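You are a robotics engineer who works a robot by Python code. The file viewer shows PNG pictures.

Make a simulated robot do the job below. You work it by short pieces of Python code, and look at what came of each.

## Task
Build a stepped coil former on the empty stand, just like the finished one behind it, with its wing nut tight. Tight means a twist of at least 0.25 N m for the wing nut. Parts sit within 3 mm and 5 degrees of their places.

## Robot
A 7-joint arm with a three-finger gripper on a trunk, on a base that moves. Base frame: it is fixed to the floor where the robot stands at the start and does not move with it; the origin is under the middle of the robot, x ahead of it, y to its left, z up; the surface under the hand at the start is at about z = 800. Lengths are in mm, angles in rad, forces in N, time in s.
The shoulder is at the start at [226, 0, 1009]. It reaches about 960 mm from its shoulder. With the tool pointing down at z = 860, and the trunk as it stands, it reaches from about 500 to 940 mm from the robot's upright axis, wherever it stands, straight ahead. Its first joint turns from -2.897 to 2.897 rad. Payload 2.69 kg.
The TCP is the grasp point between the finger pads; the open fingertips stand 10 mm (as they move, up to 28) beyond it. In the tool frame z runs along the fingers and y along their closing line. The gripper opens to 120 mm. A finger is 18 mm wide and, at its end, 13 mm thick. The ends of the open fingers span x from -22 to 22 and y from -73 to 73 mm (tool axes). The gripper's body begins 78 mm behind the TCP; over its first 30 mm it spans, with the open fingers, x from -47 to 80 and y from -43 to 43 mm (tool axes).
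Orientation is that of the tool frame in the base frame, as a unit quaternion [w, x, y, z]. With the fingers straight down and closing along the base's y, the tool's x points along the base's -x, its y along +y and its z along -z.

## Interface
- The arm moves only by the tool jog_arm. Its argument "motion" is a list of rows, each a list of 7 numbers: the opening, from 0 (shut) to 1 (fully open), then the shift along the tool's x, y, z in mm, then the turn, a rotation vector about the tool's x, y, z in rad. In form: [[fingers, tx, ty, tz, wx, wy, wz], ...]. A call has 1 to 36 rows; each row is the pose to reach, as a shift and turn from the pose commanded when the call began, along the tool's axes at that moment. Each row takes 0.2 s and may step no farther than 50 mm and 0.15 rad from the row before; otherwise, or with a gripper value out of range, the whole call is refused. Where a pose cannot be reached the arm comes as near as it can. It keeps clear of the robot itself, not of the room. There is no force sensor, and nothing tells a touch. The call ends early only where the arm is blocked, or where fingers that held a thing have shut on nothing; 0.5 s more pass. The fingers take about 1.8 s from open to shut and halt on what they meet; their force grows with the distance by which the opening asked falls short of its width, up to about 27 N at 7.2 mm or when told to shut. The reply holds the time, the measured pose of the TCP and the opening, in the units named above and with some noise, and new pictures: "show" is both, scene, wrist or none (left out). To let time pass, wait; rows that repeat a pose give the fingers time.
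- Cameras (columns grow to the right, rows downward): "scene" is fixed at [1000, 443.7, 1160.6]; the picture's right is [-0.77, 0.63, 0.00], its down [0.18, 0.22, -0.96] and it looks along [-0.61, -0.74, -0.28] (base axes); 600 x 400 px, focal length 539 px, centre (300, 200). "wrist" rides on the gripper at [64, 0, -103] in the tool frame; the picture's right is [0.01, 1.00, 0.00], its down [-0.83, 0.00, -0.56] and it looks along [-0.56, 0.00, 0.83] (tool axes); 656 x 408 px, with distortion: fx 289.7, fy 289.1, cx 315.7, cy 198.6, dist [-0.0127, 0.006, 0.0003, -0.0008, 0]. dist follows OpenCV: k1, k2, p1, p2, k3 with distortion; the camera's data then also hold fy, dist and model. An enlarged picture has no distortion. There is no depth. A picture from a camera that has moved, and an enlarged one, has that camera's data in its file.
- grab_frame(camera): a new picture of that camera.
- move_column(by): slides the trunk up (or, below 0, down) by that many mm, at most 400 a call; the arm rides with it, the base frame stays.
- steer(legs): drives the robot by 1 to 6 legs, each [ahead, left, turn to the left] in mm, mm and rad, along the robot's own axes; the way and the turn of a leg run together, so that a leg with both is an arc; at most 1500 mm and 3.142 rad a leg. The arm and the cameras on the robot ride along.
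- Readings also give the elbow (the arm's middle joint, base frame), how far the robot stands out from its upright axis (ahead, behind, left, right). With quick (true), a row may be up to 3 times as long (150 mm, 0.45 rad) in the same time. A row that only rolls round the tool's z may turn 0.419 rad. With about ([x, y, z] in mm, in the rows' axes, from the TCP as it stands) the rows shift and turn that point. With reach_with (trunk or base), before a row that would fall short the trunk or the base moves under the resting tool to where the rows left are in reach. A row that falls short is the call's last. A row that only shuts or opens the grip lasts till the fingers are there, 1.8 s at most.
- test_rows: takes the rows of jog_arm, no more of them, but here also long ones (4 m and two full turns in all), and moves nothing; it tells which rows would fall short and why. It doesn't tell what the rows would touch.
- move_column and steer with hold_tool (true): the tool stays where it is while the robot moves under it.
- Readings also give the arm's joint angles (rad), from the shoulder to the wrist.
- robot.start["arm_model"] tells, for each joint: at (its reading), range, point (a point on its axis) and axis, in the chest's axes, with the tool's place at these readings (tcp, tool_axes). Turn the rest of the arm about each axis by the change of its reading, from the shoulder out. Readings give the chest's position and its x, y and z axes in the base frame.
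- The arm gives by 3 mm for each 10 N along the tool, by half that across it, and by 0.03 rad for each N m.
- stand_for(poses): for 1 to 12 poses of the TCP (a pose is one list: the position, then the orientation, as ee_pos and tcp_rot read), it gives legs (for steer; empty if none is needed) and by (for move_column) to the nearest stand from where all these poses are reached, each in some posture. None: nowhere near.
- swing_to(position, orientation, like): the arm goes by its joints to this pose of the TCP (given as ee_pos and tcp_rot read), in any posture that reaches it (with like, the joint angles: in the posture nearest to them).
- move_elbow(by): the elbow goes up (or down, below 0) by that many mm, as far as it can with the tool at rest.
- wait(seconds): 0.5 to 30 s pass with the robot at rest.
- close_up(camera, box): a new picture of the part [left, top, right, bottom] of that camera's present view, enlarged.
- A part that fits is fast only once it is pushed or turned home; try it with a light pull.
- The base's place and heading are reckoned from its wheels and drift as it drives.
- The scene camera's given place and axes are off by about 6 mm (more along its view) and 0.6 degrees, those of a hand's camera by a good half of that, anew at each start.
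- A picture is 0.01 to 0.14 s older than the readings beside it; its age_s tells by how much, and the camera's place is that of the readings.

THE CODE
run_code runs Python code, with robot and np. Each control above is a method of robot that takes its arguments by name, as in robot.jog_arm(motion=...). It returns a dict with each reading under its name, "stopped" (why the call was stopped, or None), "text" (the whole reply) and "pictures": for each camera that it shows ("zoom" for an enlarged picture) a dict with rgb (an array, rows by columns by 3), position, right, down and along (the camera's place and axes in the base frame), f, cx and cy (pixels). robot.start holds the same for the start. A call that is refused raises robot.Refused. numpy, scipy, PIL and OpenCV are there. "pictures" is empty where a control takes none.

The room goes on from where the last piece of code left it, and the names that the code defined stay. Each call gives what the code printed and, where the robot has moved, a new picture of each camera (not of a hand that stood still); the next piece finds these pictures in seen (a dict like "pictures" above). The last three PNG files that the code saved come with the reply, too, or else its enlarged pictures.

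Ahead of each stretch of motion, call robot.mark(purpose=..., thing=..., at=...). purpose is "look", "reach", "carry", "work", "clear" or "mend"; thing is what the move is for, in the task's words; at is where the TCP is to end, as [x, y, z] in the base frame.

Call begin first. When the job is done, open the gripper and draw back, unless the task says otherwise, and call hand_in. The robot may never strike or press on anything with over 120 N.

Request:
begin()

```text
The code runs in /workdir/runs/start0.
clock: 0.0
ee_pos: [230.4, -456.2, 1094.7]
tcp_rot: [0.001, 0.0, 1.0, 0.0]
finger_gap: 120.0
joint angles: [0.648, 2.039, 1.15, 1.574, -2.077, -1.941, -2.421]
elbow: [459.3, -215.3, 1185.8]
trunk travel left (down, up): [-586.0, 28.0]
robot x, y, heading: [-1.1, -0.4, 0.001]
stands out: [528.0, 306.0, 306.0, 538.0]
chest position: [126.1, 0.9, 1007.7]
chest axes: [[1.0, 0.0, 0.0], [0.0, 1.0, 0.0], [0.0, 0.0, 1.0]]
at 0 s; pictures: scene, wrist
```

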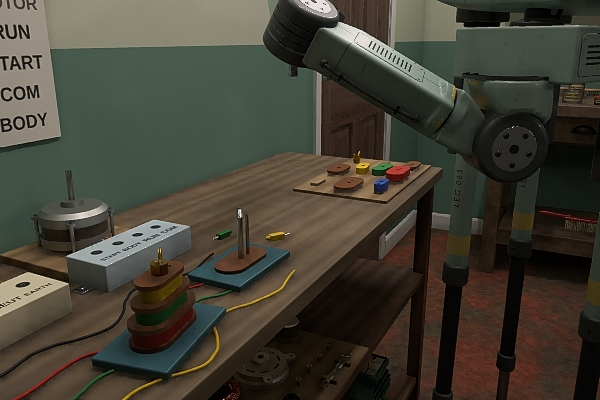

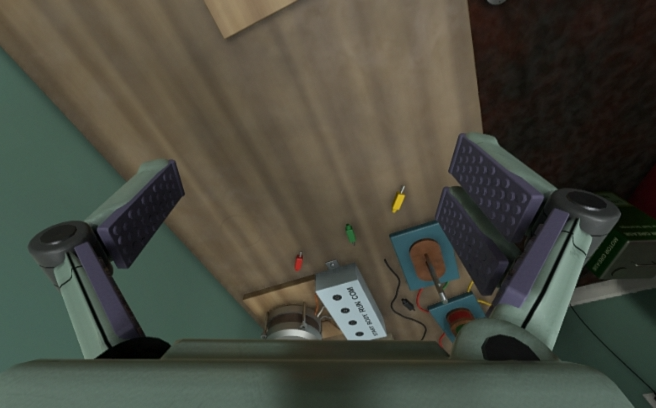

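```python
import json
print({k:(v if k!='pictures' else None) for k,v in robot.start.items()})
for k,p in robot.start['pictures'].items():
    print(k,{a:b for a,b in p.items() if a!='rgb'})
from PIL import Image
def save(p,name):
    Image.fromarray(np.asarray(p['rgb']).astype(np.uint8)).save(name)
Z={}
for n,b in dict(fin=[100,235,250,385],stand=[175,195,305,305],tray=[285,135,435,215]).items():
    r=robot.close_up(camera='scene',box=b)
    Z[n]=r['pictures']['zoom']; save(Z[n],n+'.png'); print(r['text'], Z[n]['rgb'].shape)
```

```text
{'stopped': None, 'text': 'clock: 0.0\nee_pos: [230.4, -456.2, 1094.7]\ntcp_rot: [0.001, 0.0, 1.0, 0.0]\nfinger_gap: 120.0\njoint angles: [0.648, 2.039, 1.15, 1.574, -2.077, -1.941, -2.421]\nelbow: [459.3, -215.3, 1185.8]\ntrunk travel left (down, up): [-586.0, 28.0]\nrobot x, y, heading: [-1.1, -0.4, 0.001]\nstands out: [528.0, 306.0, 306.0, 538.0]\nchest position: [126.1, 0.9, 1007.7]\nchest axes: [[1.0, 0.0, 0.0], [0.0, 1.0, 0.0], [0.0, 0.0, 1.0]]', 'clock': 0.0, 'ee_pos': [230.4, -456.2, 1094.7], 'tcp_rot': [0.001, 0.0, 1.0, 0.0], 'finger_gap': 120.0, 'joint angles': [0.648, 2.039, 1.15, 1.574, -2.077, -1.941, -2.421], 'elbow': [459.3, -215.3, 1185.8], 'trunk travel left (down, up)': [-586.0, 28.0], 'robot x, y, heading': [-1.1, -0.4, 0.001], 'stands out': [528.0, 306.0, 306.0, 538.0], 'chest position': [126.1, 0.9, 1007.7], 'chest axes': [[1.0, 0.0, 0.0], [0.0, 1.0, 0.0], [0.0, 0.0, 1.0]], 'pictures': None, 'arm_model': {'at': [0.64804, 2.0382, 1.1507, 1.57446, -2.07677, -1.94081, -2.42147], 'range': [[-2.86234, 2.86234], [-1.15192, 2.16421], [-2.56563, 2.56563], [0.03491, 2.56563], [-2.86234, 2.86234], [-2.00713, 2.00713], [-3.00197, 3.00197]], 'point': [[100.0, 0.0, 100.0], [100.0, 0.0, 0.0], [176.9, -58.2, 48.7], [331.6, -215.8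, 175.1], [276.0, -305.7, 232.8], [104.6, -456.3, 321.5], [104.5, -456.3, 251.5]], 'axis': [[0.0, 0.0, -1.0], [-0.6036, -0.7973, 0.0], [0.7118, -0.5388, 0.4506], [0.0819, -0.5735, -0.8151], [-0.7002, -0.6151, 0.3624], [-0.66, 0.7512, -0.0002], [-0.0005, -0.0007, -1.0]], 'slides': [False, False, False, False, False, False, False], 'tcp': [104.5, -456.5, 86.1], 'tool_axes': [[-1.0, -0.0007, 0.0005], [-0.0007, 1.0, -0.0007], [-0.0005, -0.0007, -1.0]]}}
scene {'position': array([1000. ,  443.7, 1160.6]), 'right': array([-0.7745,  0.6325,  0.    ]), 'down': array([ 0.1802,  0.2207, -0.9585]), 'along': array([-0.6063, -0.7424, -0.285 ]), 'f': 539.4, 'cx': 300.0, 'cy': 200.0, 'age_s': 0.03}
wrist {'position': array([ 165.7, -457. , 1198.3]), 'right': array([-5.1e-03,  1.0e+00,  1.0e-04]), 'down': array([0.831 , 0.0042, 0.5562]), 'along': array([ 0.5562,  0.0029, -0.831 ]), 'f': 289.7, 'cx': 315.7, 'cy': 198.6, 'fy': 289.1, 'dist': array([-0.0127,  0.006 ,  0.0003, -0.0008,  0.    ]), 'model': 'radial', 'age_s': 0.03}
2.67 times; it has an f, cx and cy of its own (400, 600, 3)
3.64 times; it has an f, cx and cy of its own (400, 600, 3)
4.00 times; it has an f, cx and cy of its own (400, 600, 3)
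at 0 s; pictures: fin.png, stand.png, tray.png
```

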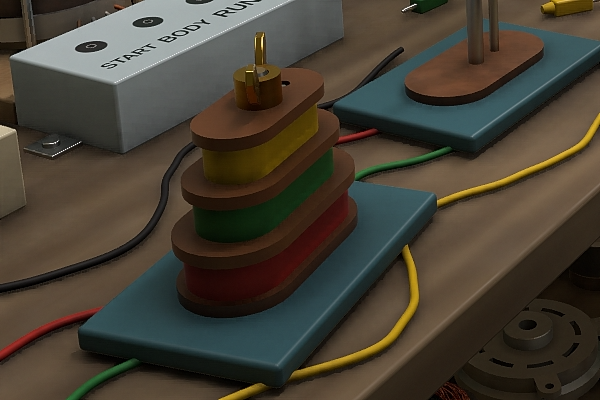

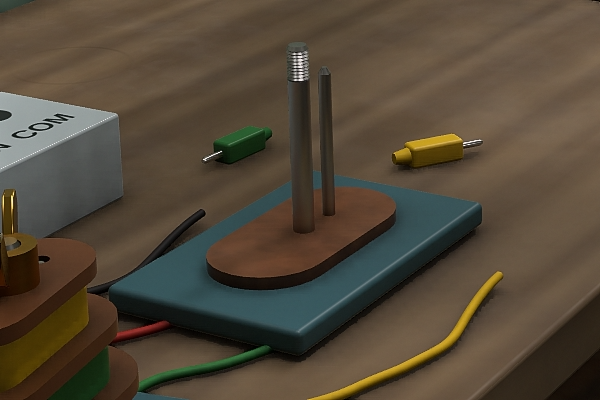

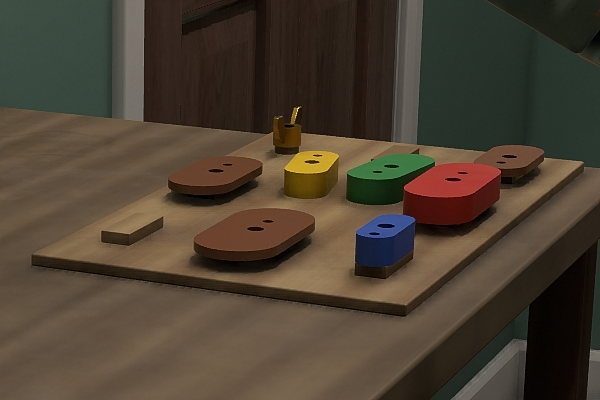

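```python
for n,b in dict(fin2=[115,240,215,307],fin3=[110,295,210,362],stand2=[190,200,310,280]).items():
    r=robot.close_up(camera='scene',box=b)
    Z[n]=r['pictures']['zoom']; 
    Image.fromarray(Z[n]['rgb']).resize((1200,800),Image.LANCZOS).save(n+'.png'); print(r['text'], {a:b for a,b in Z[n].items() if a!='rgb'})
```

```text
5.97 times; it has an f, cx and cy of its own {'position': array([1000. ,  443.7, 1160.6]), 'right': array([-0.7745,  0.6325,  0.    ]), 'down': array([ 0.1802,  0.2207, -0.9585]), 'along': array([-0.6063, -0.7424, -0.285 ]), 'f': 3220.3, 'cx': 1106.0, 'cy': -238.8, 'age_s': 0.03}
5.97 times; it has an f, cx and cy of its own {'position': array([1000. ,  443.7, 1160.6]), 'right': array([-0.7745,  0.6325,  0.    ]), 'down': array([ 0.1802,  0.2207, -0.9585]), 'along': array([-0.6063, -0.7424, -0.285 ]), 'f': 3220.3, 'cx': 1135.8, 'cy': -567.2, 'age_s': 0.03}
5.00 times; it has an f, cx and cy of its own {'position': array([1000. ,  443.7, 1160.6]), 'right': array([-0.7745,  0.6325,  0.    ]), 'down': array([ 0.1802,  0.2207, -0.9585]), 'along': array([-0.6063, -0.7424, -0.285 ]), 'f': 2697.0, 'cx': 550.0, 'cy': 0.0, 'age_s': 0.03}
at 0 s; pictures: fin2.png, fin3.png, stand2.png
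```

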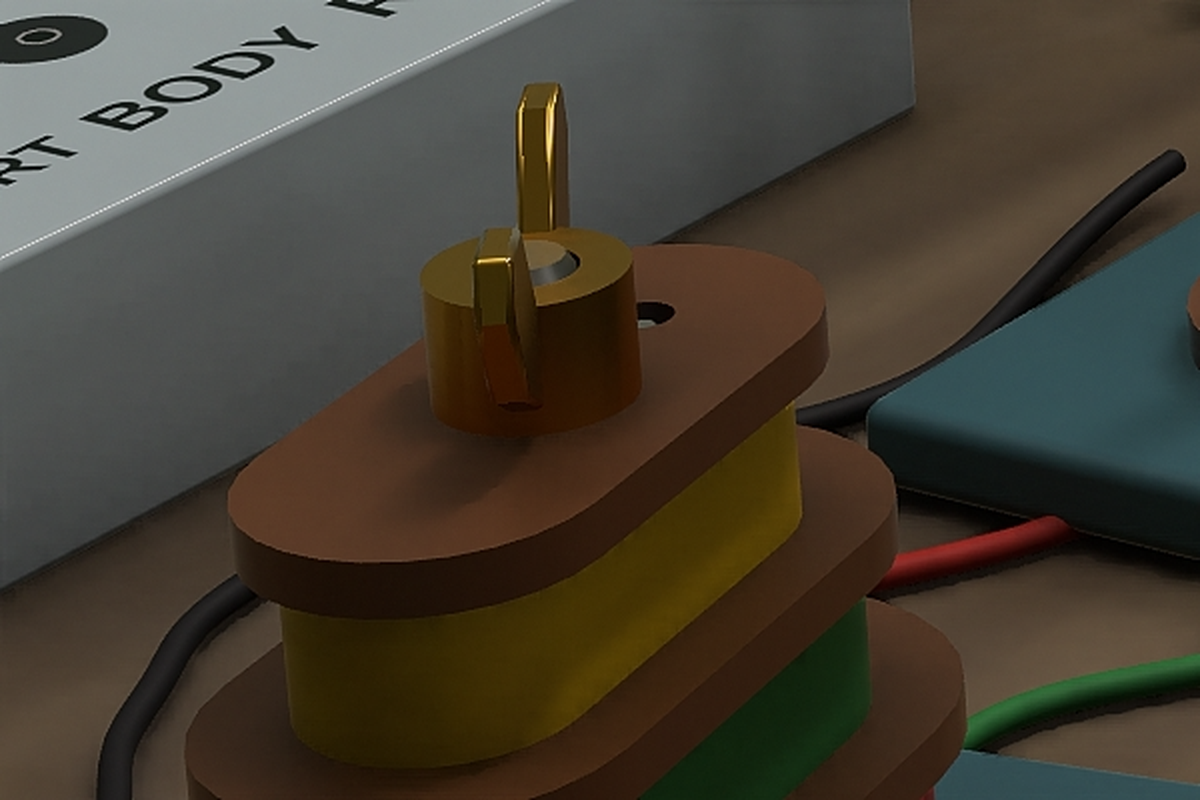

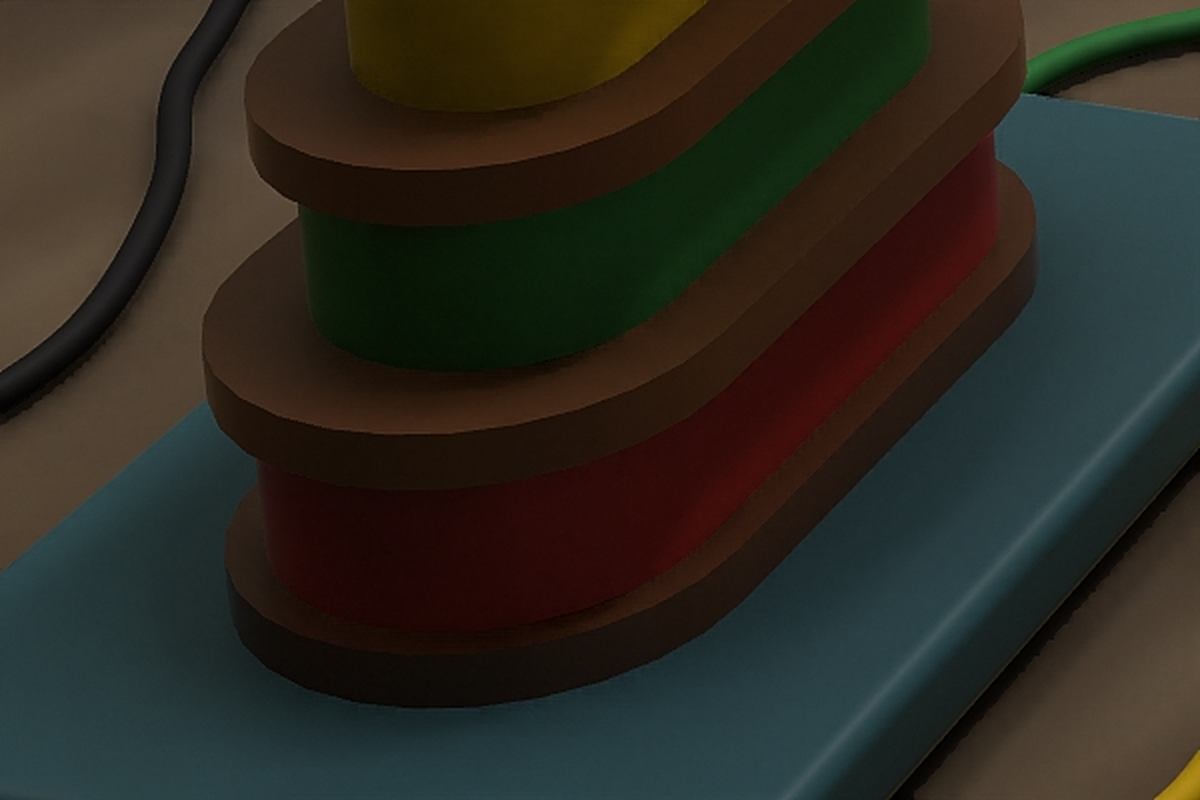

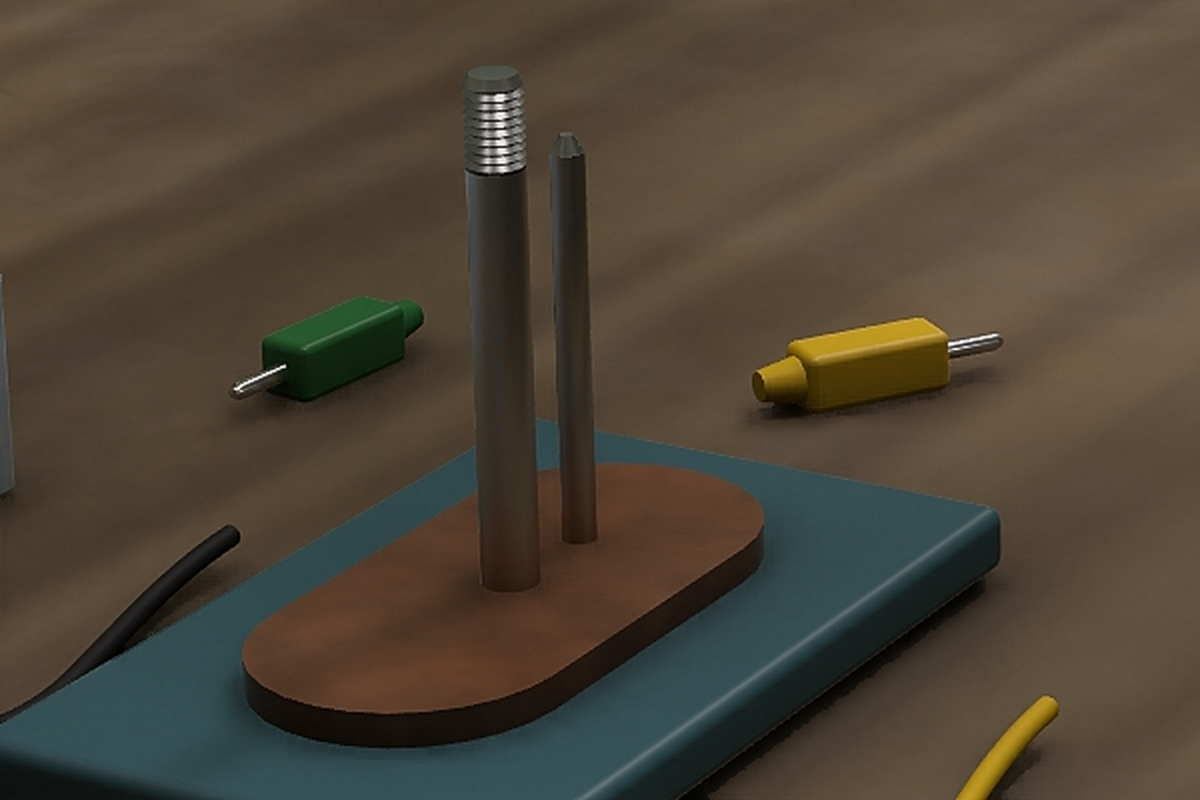

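```python
for n,b in dict(t1=[300,140,390,200],t2=[345,140,435,200]).items():
    r=robot.close_up(camera='scene',box=b)
    Z[n]=r['pictures']['zoom']; 
    Image.fromarray(Z[n]['rgb']).resize((1200,800),Image.LANCZOS).save(n+'.png'); print(r['text'], {a:b for a,b in Z[n].items() if a!='rgb'})
r=robot.close_up(camera='wrist',box=[340,200,560,350]); n='w0'
Z[n]=r['pictures']['zoom']; print(Z[n]['rgb'].shape)
Image.fromarray(Z[n]['rgb']).resize((Z[n]['rgb'].shape[1]*2,Z[n]['rgb'].shape[0]*2),Image.LANCZOS).save(n+'.png'); print(r['text'], {a:b for a,b in Z[n].items() if a!='rgb'})
```

```text
6.67 times; it has an f, cx and cy of its own {'position': array([1000. ,  443.7, 1160.6]), 'right': array([-0.7745,  0.6325,  0.    ]), 'down': array([ 0.1802,  0.2207, -0.9585]), 'along': array([-0.6063, -0.7424, -0.285 ]), 'f': 3596.0, 'cx': 0.0, 'cy': 400.0, 'age_s': 0.03}
6.67 times; it has an f, cx and cy of its own {'position': array([1000. ,  443.7, 1160.6]), 'right': array([-0.7745,  0.6325,  0.    ]), 'down': array([ 0.1802,  0.2207, -0.9585]), 'along': array([-0.6063, -0.7424, -0.285 ]), 'f': 3596.0, 'cx': -300.0, 'cy': 400.0, 'age_s': 0.03}
(412, 656, 3)
2.72 times; it has an f, cx and cy of its own {'position': array([ 165.7, -457. , 1198.3]), 'right': array([-5.1e-03,  1.0e+00,  1.0e-04]), 'down': array([0.831 , 0.0042, 0.5562]), 'along': array([ 0.5562,  0.0029, -0.831 ]), 'f': 787.0, 'cx': -39.9, 'cy': -3.8, 'age_s': 0.03}
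at 0 s; pictures: t1.png, t2.png, w0.png
```

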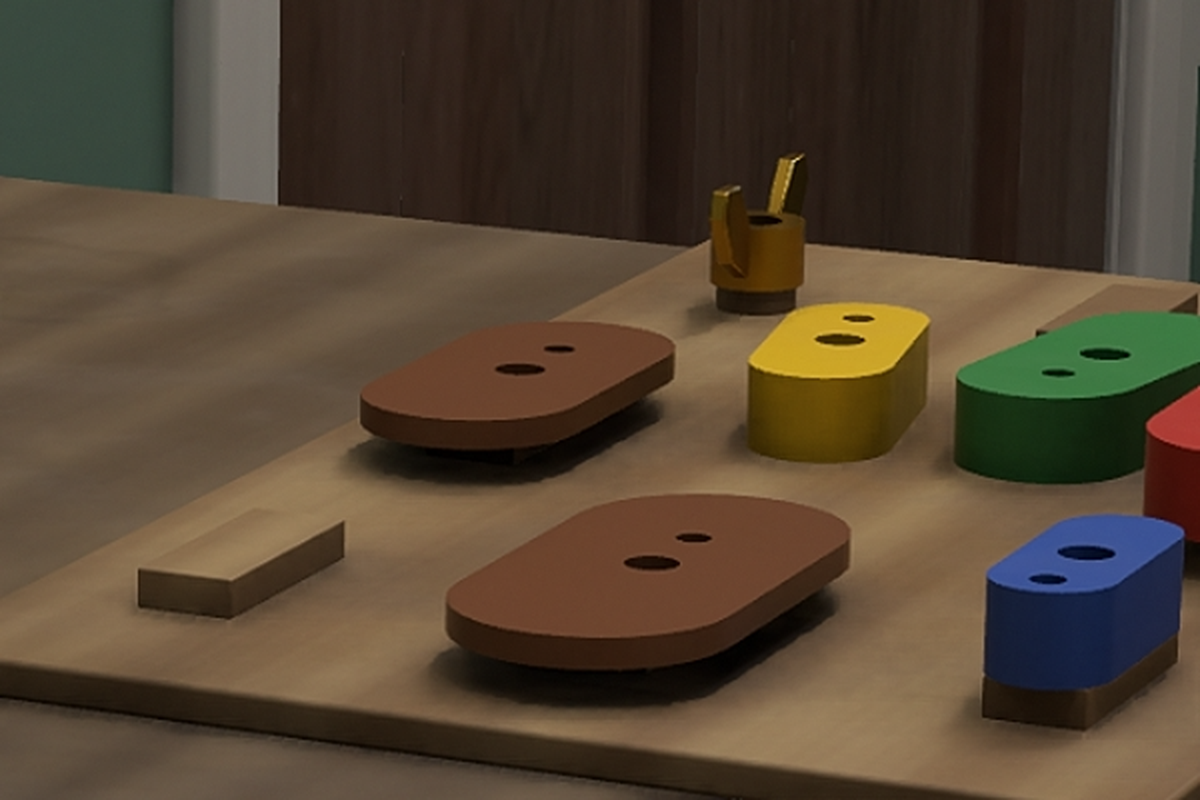

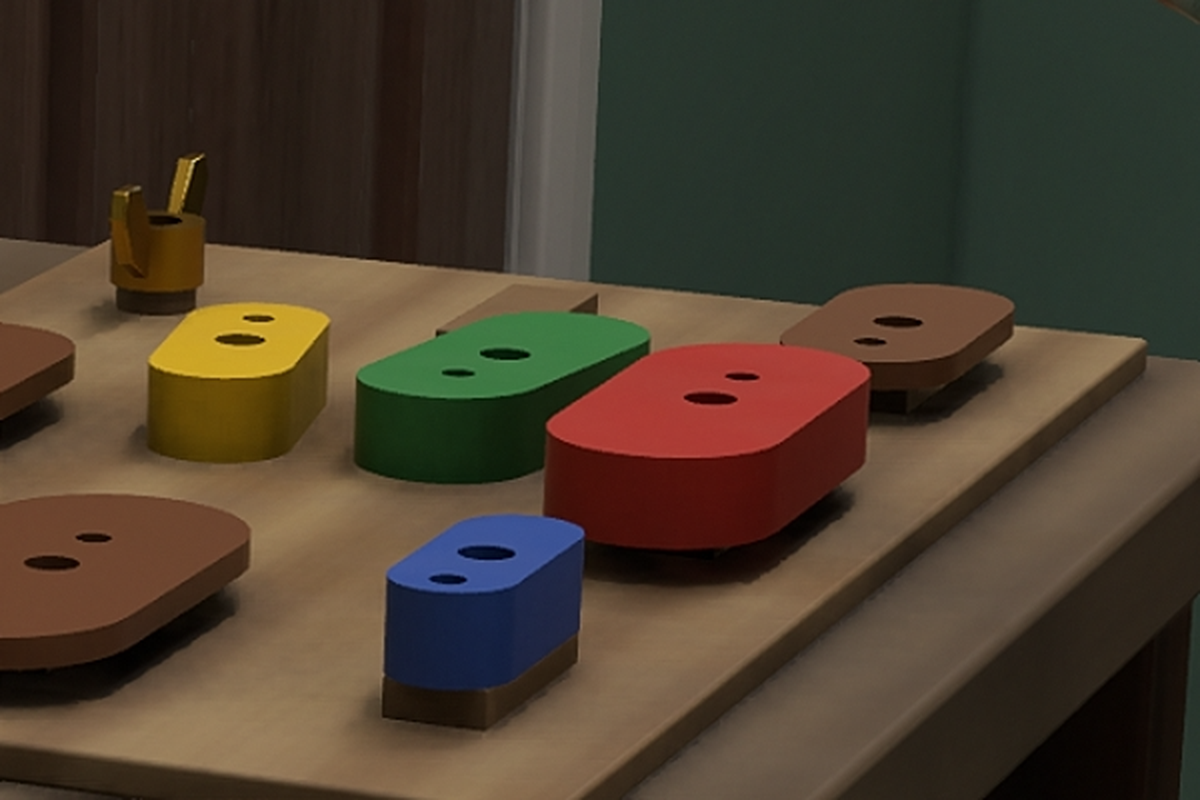

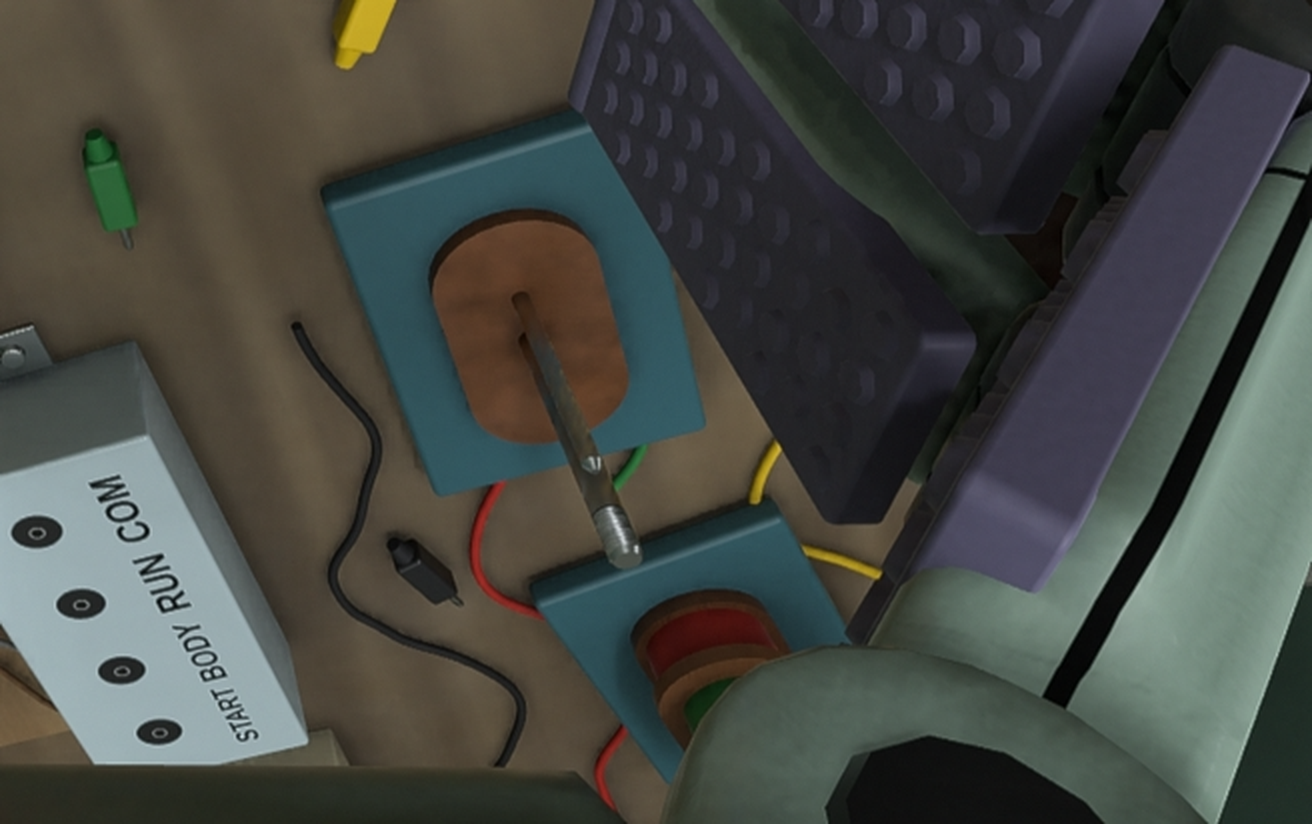

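```python
import cv2
from scipy.spatial.transform import Rotation as Rot
from scipy.optimize import least_squares
def camR(p):
    M=np.array([p['right'],p['down'],p['along']],float).T
    U,S,Vt=np.linalg.svd(M); return U@Vt
def ray(p,u,v):
    fx=p['f'];fy=p.get('fy',fx)
    if 'dist' in p:
        K=np.array([[fx,0,p['cx']],[0,fy,p['cy']],[0,0,1]])
        x,y=cv2.undistortPoints(np.array([[[u,v]]],float),K,np.array(p['dist'],float))[0,0]
    else: x,y=(u-p['cx'])/fx,(v-p['cy'])/fy
    d=camR(p)@np.array([x,y,1.]); return np.array(p['position'],float),d/np.linalg.norm(d)
def proj(p,X):
    X=np.atleast_2d(np.array(X,float)); c=(X-p['position'])@camR(p)
    x=c[:,0]/c[:,2];y=c[:,1]/c[:,2]
    if 'dist' in p:
        k1,k2,p1,p2,k3=p['dist'];r2=x*x+y*y;k=1+k1*r2+k2*r2**2+k3*r2**3
        x,y=x*k+2*p1*x*y+p2*(r2+2*x*x),y*k+p1*(r2+2*y*y)+2*p2*x*y
    return np.c_[x*p['f']+p['cx'],y*p.get('fy',p['f'])+p['cy']]
def onz(p,u,v,z):
    o,d=ray(p,u,v);return o+d*(z-o[2])/d[2]
def tri(*obs):
    A=np.zeros((3,3));b=np.zeros(3);rs=[]
    for p,u,v in obs:
        o,d=ray(p,u,v);M=np.eye(3)-np.outer(d,d);A+=M;b+=M@o;rs.append((o,M))
    X=np.linalg.solve(A,b);return X.round(1),[round(np.linalg.norm(M@(X-o)),1) for o,M in rs]
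np.set_printoptions(suppress=True,precision=3,linewidth=150)
s2=Z['stand2'];w0=Z['w0']
print('rod top',tri((s2,493/2,73/2),(w0,625/2,553/2)))
print('pin top',tri((s2,566/2,134/2),(w0,592/2,466/2)))
print('pin base',tri((s2,580/2,539/2),(w0,520/2,298/2)))
print('corner far-left',tri((s2,540/2,421/2),(w0,325/2,200/2)))
print('corner near',tri((Z['stand'],300,333),(w0,705/2,425/2)))
print('corner left',tri((Z['stand'],110,289),(w0,438/2,494/2)))
S0=robot.start['pictures']['scene'];W0=robot.start['pictures']['wrist']
print('tray corner',tri((Z['tray'],32,255),(W0,224,39)))
print('yellow plug',tri((s2,760/2,383/2),(w0,345/2,66/2)))
print('green plug',tri((s2,234/2,392/2),(w0,129/2,246/2)))
for n,uv in dict(a=(32,255),b=(405,305),c=(583,162),d=(272,133)).items(): print(n,onz(Z['tray'],*uv,806))
for n,(im,u,v,z) in dict(pl_mid=('t1',520,369,820),pl_big=('t1',652,563,820),yel=('t1',840,339,826),grn=('t1',1105,354,826),blue=('t1',1086,552,834),red=('t2',711,398,834),pl_s=('t2',898,321,820),nut=('t1',760,218,830)).items():
    print(n,onz(Z[im],u/2,v/2,z))
```

```text
rod top (array([ 558.6, -248.3,  906. ]), [np.float64(0.3), np.float64(0.3)])
pin top (array([ 539.6, -256.8,  889.9]), [np.float64(0.2), np.float64(0.2)])
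pin base (array([ 540.3, -255.6,  819.8]), [np.float64(0.0), np.float64(0.0)])
corner far-left (array([ 504. , -323.8,  811.9]), [np.float64(0.6), np.float64(0.6)])
corner near (array([ 610.7, -171.6,  813. ]), [np.float64(0.5), np.float64(0.5)])
corner left (array([ 649.3, -260.3,  812.4]), [np.float64(0.0), np.float64(0.0)])
tray corner (array([ 198.7, -565.6,  806.7]), [np.float64(0.5), np.float64(0.5)])
yellow plug (array([ 454.3, -324.3,  806.9]), [np.float64(0.0), np.float64(0.0)])
green plug (array([ 530.8, -384.9,  805.7]), [np.float64(0.0), np.float64(0.0)])
a [ 197.044 -566.969  806.   ]
b [  98.97  -347.472  806.   ]
c [-277.217 -512.666  806.   ]
d [-171.527 -729.492  806.   ]
pl_mid [  -7.63  -619.022  820.   ]
pl_big [  82.618 -486.97   820.   ]
yel [ -60.301 -578.228  826.   ]
grn [ -92.688 -533.91   826.   ]
blue [  54.25  -404.864  834.   ]
red [ -69.292 -458.876  834.   ]
pl_s [-200.875 -519.558  820.   ]
nut [-120.185 -661.657  830.   ]
at 0 s; pictures: none, as the robot has not moved
```

```python
for i in range(5):
    r=robot.grab_frame(camera='wrist');p=r['pictures']['wrist']
    print(r['text'][:200].replace('\n',' | '),p['position'],p['right'],p['along'],p['age_s'])
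print(r.keys())
def q2R(q): return Rot.from_quat([q[1],q[2],q[3],q[0]]).as_matrix()
def R2q(R):
    q=Rot.from_matrix(R).as_quat();return [q[3],q[0],q[1],q[2]]
def Rdown(yaw): # yaw: direction of the tool x in the base, deg
    a=np.radians(yaw);x=np.array([np.cos(a),np.sin(a),0]);z=np.array([0,0,-1.]);return np.c_[x,np.cross(z,x),z]
def pose(p,yaw): return [float(v) for v in list(p)+R2q(Rdown(yaw))]
for name,P in dict(red=[-69,-459,840],pls=[-200,-520,835],nut=[-120,-662,840],big=[83,-487,835],st=[558,-248,845],st2=[558,-248,960]).items():
    for yaw in (23.5,203.5):
        print(name,yaw,robot.stand_for(poses=[pose(P,yaw)])['text'])
```

```text
taken [ 165.7 -457.  1198.3] [-0.005  1.     0.   ] [ 0.556  0.003 -0.831] 0.03
taken [ 165.7 -457.  1198.3] [-0.005  1.     0.   ] [ 0.556  0.003 -0.831] 0.03
taken [ 165.7 -457.  1198.3] [-0.005  1.     0.   ] [ 0.556  0.003 -0.831] 0.03
taken [ 165.7 -457.  1198.3] [-0.005  1.     0.   ] [ 0.556  0.003 -0.831] 0.03
taken [ 165.7 -457.  1198.3] [-0.005  1.     0.   ] [ 0.556  0.003 -0.831] 0.03
dict_keys(['stopped', 'text', 'taken', 'pictures'])
red 23.5 legs: []
by: 0.0
red 203.5 legs: []
by: 0.0
pls 23.5 legs: [[-150.0, -75.0, 0.0]]
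by: 0.0
pls 203.5 legs: [[-150.0, -75.0, 0.0]]
by: 0.0
nut 23.5 legs: [[-150.0, -75.0, 0.0], [0.0, 0.0, -0.262]]
by: 0.0
nut 203.5 legs: [[-150.0, -75.0, 0.0], [0.0, 0.0, -0.262]]
by: 0.0
big 23.5 legs: []
by: 0.0
big 203.5 legs: []
by: 0.0
st 23.5 legs: []
by: 0.0
st 203.5 legs: []
by: 0.0
st2 23.5 legs: []
by: 0.0
st2 203.5 legs: []
by: 0.0
at 0 s; pictures: scene, wrist
```

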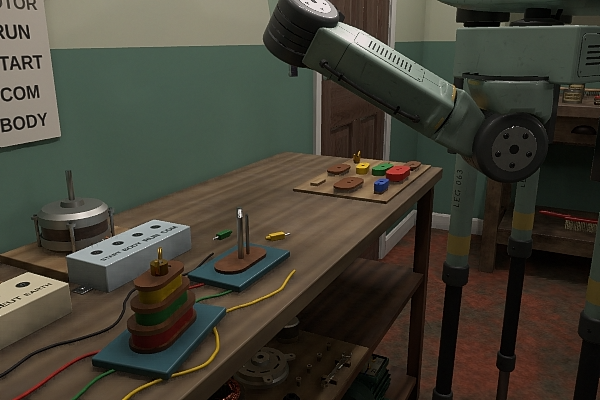

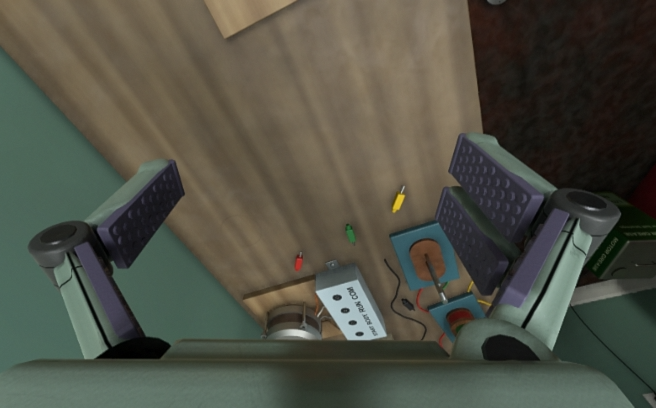

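```python
PP=dict(red=[-69,-459,840],pls=[-200,-520,835],nut=[-120,-662,840],big=[83,-487,835],mid=[-8,-619,835],grn=[-93,-534,835])
poses=[pose(P,23.5) for P in PP.values()]+[pose([558,-248,845],23.5),pose([558,-248,960],23.5),pose([558,-248,860],203.5),pose([558,-248,960],203.5)]
print(robot.stand_for(poses=poses)['text'])
AM=robot.start['arm_model']
q0=np.array(AM['at']);rng=np.array(AM['range']);pts=np.array(AM['point']);axs=np.array(AM['axis']);axs/=np.linalg.norm(axs,axis=1)[:,None]
def fk(q,allp=False):
    R=np.eye(3);t=np.zeros(3);J=[]
    for i in range(7):
        J.append(R@pts[i]+t)
        Ri=Rot.from_rotvec(axs[i]*(q[i]-q0[i])).as_matrix();ti=pts[i]-Ri@pts[i]
        t=R@ti+t;R=R@Ri
    p=R@np.array(AM['tcp'])+t;Rt=R@np.array(AM['tool_axes']).T
    return (p,Rt,np.array(J)) if allp else (p,Rt)
print(fk(q0,True)); print(fk(np.zeros(7),True))
```

```text
legs: [[-150.0, -75.0, 0.0], [0.0, 0.0, -0.262]]
by: 0.0
(array([ 104.5, -456.5,   86.1]), array([[-1.   , -0.001, -0.001],
       [-0.001,  1.   , -0.001],
       [ 0.001, -0.001, -1.   ]]), array([[ 100. ,    0. ,  100. ],
       [ 100. ,    0. ,    0. ],
       [ 176.9,  -58.2,   48.7],
       [ 331.6, -215.8,  175.1],
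       [ 276. , -305.7,  232.8],
       [ 104.6, -456.3,  321.5],
       [ 104.5, -456.3,  251.5]]))
(array([ 100.218,   -0.076, -955.365]), array([[-1., -0.,  0.],
       [-0.,  1.,  0.],
       [-0.,  0., -1.]]), array([[ 100.   ,    0.   ,  100.   ],
       [ 100.   ,    0.   ,    0.   ],
       [ 100.023,    0.014, -108.04 ],
       [ 135.388,    0.007, -360.024],
       [ 100.108,    0.043, -475.167],
       [ 100.105,    0.078, -719.965],
       [ 100.125,    0.002, -789.965]]))
at 0 s; pictures: scene, wrist
```

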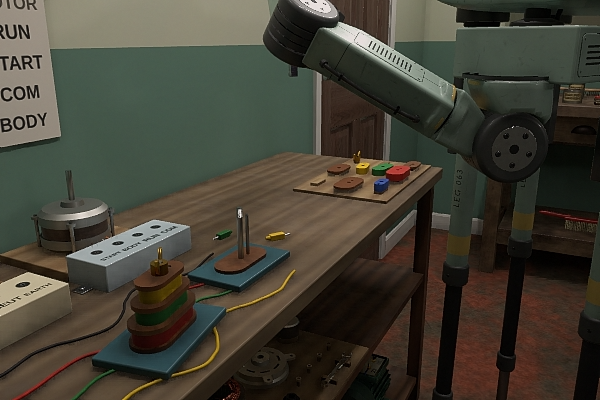

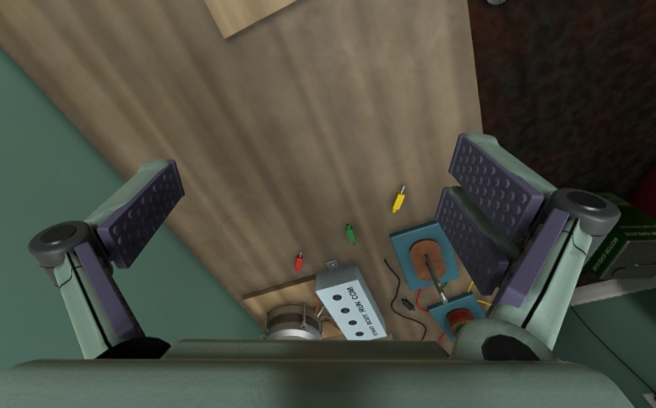

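```python
r=robot.close_up(camera='wrist',box=[440,0,656,135]);p=r['pictures']['zoom']
im=(255*(p['rgb']/255.)**0.5).astype(np.uint8).copy()
for z,c in ((0,(255,0,0)),(250,(0,255,0))):
    a=np.linspace(-1,2,60);uv=proj(p,np.c_[306*np.cos(a),306*np.sin(a),np.full(60,z)])
    for u,v in uv: cv2.circle(im,(int(u),int(v)),1,c,-1)
Image.fromarray(im).save('a.png')
r=robot.close_up(camera='scene',box=[300,200,600,400]);p=r['pictures']['zoom']
im=(255*(p['rgb']/255.)**0.6).astype(np.uint8).copy()
for z,c in ((0,(255,0,0)),(250,(0,255,0))):
    a=np.linspace(-3.14,3.14,120);uv=proj(p,np.c_[306*np.cos(a),306*np.sin(a),np.full(120,z)])
    for u,v in uv: cv2.circle(im,(int(u),int(v)),1,c,-1)
Image.fromarray(im).save('b.png')
n=np.array([0.399,-0.917,0])
for uv in ((467,0),(482,130)): X=onz(W0,*uv,800);print(X,X@n)
for uv in ((442,168),(250,333)): X=onz(S0,*uv,800);print(X,X@n)
```

```text
[ 158.554 -284.462  800.   ] 324.1152721592888
[ 312.407 -217.615  800.   ] 324.20376679863494
[-297.751 -487.435  800.   ] 328.1751250372869
[661.015 -72.748 800.   ] 330.45471507249755
at 0 s; pictures: a.png, b.png
```

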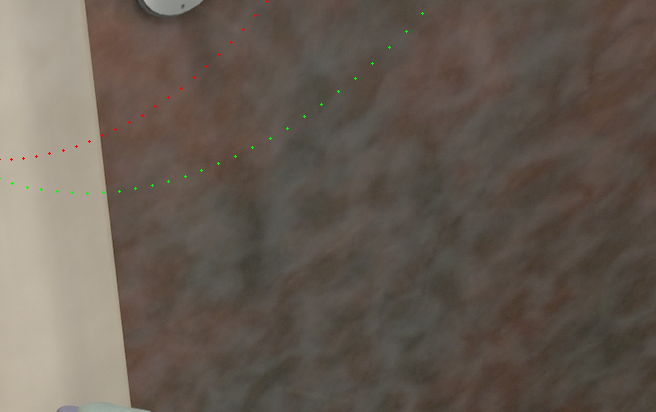

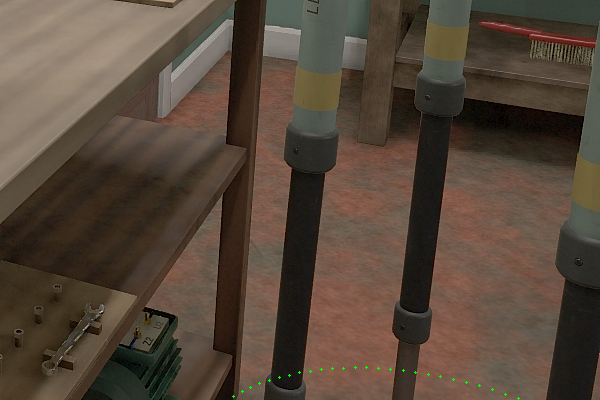

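```python
from scipy.ndimage import map_coordinates, gaussian_filter
def stadium(cx,cy,z,yaw,L,W,n=160):
    r=W/2;h=max((L-W)/2,0);m=n//4
    a=np.linspace(-np.pi/2,np.pi/2,m,endpoint=False);s=np.linspace(0,1,m,endpoint=False)
    P=np.r_[np.c_[h+r*np.cos(a),r*np.sin(a)],np.c_[h-2*h*s,np.full(m,r)],np.c_[-h-r*np.cos(a),-r*np.sin(a)],np.c_[-h+2*h*s,np.full(m,-r)]]
    c,s_=np.cos(np.radians(yaw)),np.sin(np.radians(yaw))
    return np.c_[cx+c*P[:,0]-s_*P[:,1],cy+s_*P[:,0]+c*P[:,1],np.full(len(P),z)]
def circle(cx,cy,z,D,n=48):
    a=np.linspace(0,2*np.pi,n,endpoint=False);return np.c_[cx+D/2*np.cos(a),cy+D/2*np.sin(a),np.full(n,z)]
def sd_stad(P,cx,cy,yaw,L,W):
    c,s=np.cos(np.radians(yaw)),np.sin(np.radians(yaw));x=(P[:,0]-cx)*c+(P[:,1]-cy)*s;y=-(P[:,0]-cx)*s+(P[:,1]-cy)*c
    return np.hypot(np.maximum(abs(x)-(L-W)/2,0),y)-W/2
def rays(p,uv):
    return np.array([ray(p,u,v)[1] for u,v in uv])
def bp(p,D,z):
    o=np.array(p['position'],float);return o+D*((z-o[2])/D[:,2])[:,None]
def draw(p,curves,name,s=2,gamma=0.75,pts=None):
    im=cv2.resize((255*(p['rgb']/255.)**gamma).astype(np.uint8),None,fx=s,fy=s,interpolation=cv2.INTER_CUBIC)
    for C in curves:
        for u,v in proj(p,C):
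            if abs(u)<5000 and abs(v)<5000: cv2.circle(im,(int(round(u*s*16-8)),int(round(v*s*16-8))),12,(0,255,255),-1,cv2.LINE_AA,4)
    if pts is not None:
        for u,v in pts: cv2.circle(im,(int(round(u*s*16-8)),int(round(v*s*16-8))),12,(255,0,255),-1,cv2.LINE_AA,4)
    Image.fromarray(im).save(name)
f2,f3=Z['fin2'],Z['fin3']
obs={'top':(f2,890,[(229,500),(280,547),(400,562),(500,541),(570,510),(700,410),(800,338),(826,300),(780,256),(690,244),(420,341),(300,425),(250,464)]),
'mid':([f3,f2],866,[[(245,95),(290,150),(420,170),(560,148),(660,100),(280,35),(340,0)],[(186,742),(220,690),(280,645),(894,492),(860,445),(805,425),(860,550),(700,690)]]),
'big':([f3,f2],842,[[(203,335),(260,408),(420,434),(580,410),(680,360),(850,200),(990,70),(1021,10),(240,270),(295,220)],[(962,670),(930,625),(870,597)]]),
'base':(f3,818,[(225,545),(290,625),(450,654),(600,630),(720,565),(900,385),(1010,275),(1036,220),(1000,160),(255,490)]),
'stand':(s2,818,[(242,658),(290,702),(400,713),(500,697),(560,672),(660,604),(745,545),(764,512),(720,475),(640,463),(545,470),(470,500),(370,562),(270,625)])}
for k,(p,z,uv) in obs.items():
    if not isinstance(p,list): p=[p];uv=[uv]
    P=np.vstack([bp(pp,rays(pp,np.array(u)/2),z) for pp,u in zip(p,uv)])
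    r=least_squares(lambda x:sd_stad(P,*x),[*P[:,:2].mean(0),23,90,45]);print(k,r.x,np.abs(r.fun).max())
tr={'pl_mid':('t1',820,[(361,398),(400,416),(470,421),(550,412),(620,379),(675,345),(640,327),(560,321),(480,329),(420,360)]),
'pl_big':('t1',820,[(446,603),(500,631),(590,638),(700,622),(780,578),(850,527),(800,502),(710,494),(610,503),(530,545)]),
'yel':('t1',824,[(749,363),(780,376),(830,378),(885,368),(910,340),(930,317),(900,305),(860,303),(805,308),(775,335)]),
'grn':('t2',824,[(356,377),(390,394),(460,398),(540,389),(650,331),(620,317),(560,312),(480,319),(420,345)]),
'red':('t2',832,[(546,427),(590,452),(680,458),(770,445),(820,411),(870,372),(830,352),(740,344),(650,354),(600,386)]),
'blue':('t2',832,[(387,575),(410,588),(460,592),(515,583),(555,555),(584,530),(560,518),(520,515),(470,520),(425,546)]),
'pl_s':('t2',820,[(781,337),(870,362),(940,358),(985,330),(1014,304),(980,289),(920,283),(850,290),(815,310)])}
for k,(im,z,uv) in tr.items():
    p=Z[im];P=bp(p,rays(p,np.array(uv)/2),z)
    r=least_squares(lambda x:sd_stad(P,*x),[*P[:,:2].mean(0),23,90,45]);print(k,r.x,np.abs(r.fun).max())
```

```text
top [ 751.627 -128.84    33.18    79.184   36.439] 0.61663841118569
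mid [ 751.521 -128.201   32.689   94.94    44.048] 1.1168419115693666
big [ 751.467 -129.07    34.364  111.528   52.148] 0.4720936544445209
base [ 751.159 -128.679   34.168  110.745   52.923] 0.3744937217283173
stand [ 556.407 -251.052   23.999  112.525   51.719] 0.6724851236100058
pl_mid [  -7.186 -619.017   23.194   98.376   43.919] 0.7628659225264158
pl_big [  82.946 -487.168   22.488  114.503   50.57 ] 0.5763036133262531
yel [ -66.287 -583.869   31.962   73.827   28.139] 0.6275815024153921
grn [ -99.31  -539.479   16.179   90.242   38.118] 1.205158169209021
red [ -74.655 -464.056   22.872  105.439   44.952] 0.9220047016922699
blue [  48.632 -409.578   22.445   60.679   22.962] 0.5259438951196174
pl_s [-200.476 -519.081   23.916   81.771   37.412] 0.46760230907762335
at 0 s; pictures: none, as the robot has not moved
```

```python
LOG=[]
def upd(r,show=True):
    global cur
    cur=r;LOG.append({k:v for k,v in r.items() if k!='pictures'})
    if show:
        R=q2R(r['tcp_rot'])
        print('t',r['clock'],'pos',r['ee_pos'],'yaw %.2f'%np.degrees(np.arctan2(R[1,0],R[0,0])),'z',R[:,2],'gap',r['finger_gap'],'q',r['joint angles'],'elbow',r['elbow'],'chest',r['chest position'],'stopped',r['stopped'])
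    return r
robot.mark(purpose='reach',thing='red block',at=[-170,-477,1095])
r=upd(robot.steer(legs=[[-60,0,-0.7]]));print(r['text'])
```

```text
t 2.4 pos [-176.0, -476.2, 1094.6] yaw 139.65 z [ 0.001  0.002 -1.   ] gap 120.0 q [0.648, 2.039, 1.152, 1.574, -2.077, -1.941, -2.421] elbow [152.5, -439.5, 1184.9] chest [40.5, -61.5, 1008.8] stopped None
clock: 2.4
ee_pos: [-176.0, -476.2, 1094.6]
tcp_rot: [0.0, 0.345, 0.939, 0.001]
finger_gap: 120.0
joint angles: [0.648, 2.039, 1.152, 1.574, -2.077, -1.941, -2.421]
elbow: [152.5, -439.5, 1184.9]
trunk travel left (down, up): [-586.0, 28.0]
robot x, y, heading: [-59.4, 18.7, -0.703]
stands out: [528.0, 306.0, 306.0, 538.0]
chest position: [40.5, -61.5, 1008.8]
chest axes: [[0.7616, -0.6481, -0.0002], [0.6481, 0.7616, -0.0003], [0.0003, 0.0001, 1.0]]
at 2 s; pictures: scene, wrist
```

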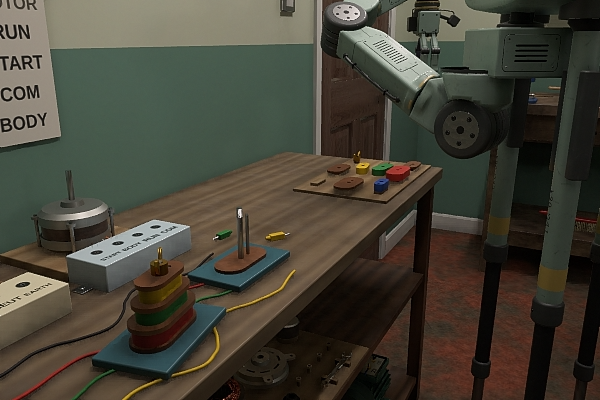

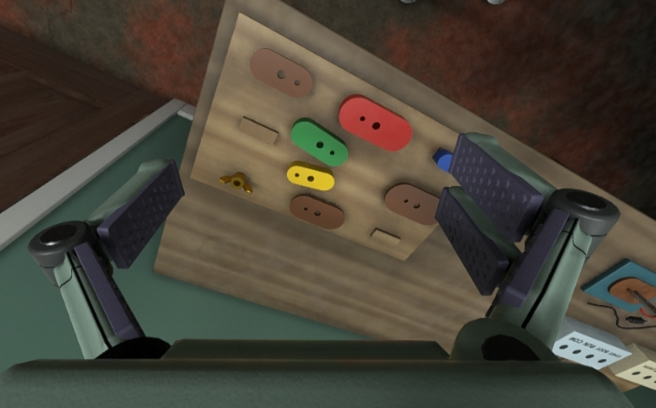

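```python
def zoom(cam,box,name=None):
    r=robot.close_up(camera=cam,box=[int(round(b)) for b in box]);p=r['pictures']['zoom']
    p['ee']=np.array(cur['ee_pos']);p['R']=q2R(cur['tcp_rot']);p['q']=np.array(cur['joint angles']);p['cam']=cam;p['li']=len(LOG)-1
    if name: Z[name]=p
    return p
def zoom_at(cam,X,w,name=None):
    ref=robot.grab_frame(camera=cam)['pictures'][cam]
    H,W=ref['rgb'].shape[:2];u,v=proj(ref,X)[0];h=w*H/W
    l=min(max(u-w/2,0),W-w);t=min(max(v-h/2,0),H-h)
    return zoom(cam,[l,t,l+w,t+h],name)
p=zoom('wrist',[265,85,435,195],'a_rgy');draw(p,[],'a.png')
p=zoom('wrist',[205,140,365,240],'a_nut');draw(p,[],'b.png')
p=zoom('wrist',[226,38,336,108],'a_pls')
p=zoom('wrist',[350,170,460,240],'a_big')
p=zoom('wrist',[546,245,656,315],'a_stand')
p=zoom('scene',[370,0,490,80],'a_hand');draw(p,[np.array([cur['ee_pos']])],'c.png')
```

```text
at 2 s; pictures: a.png, b.png, c.png
```

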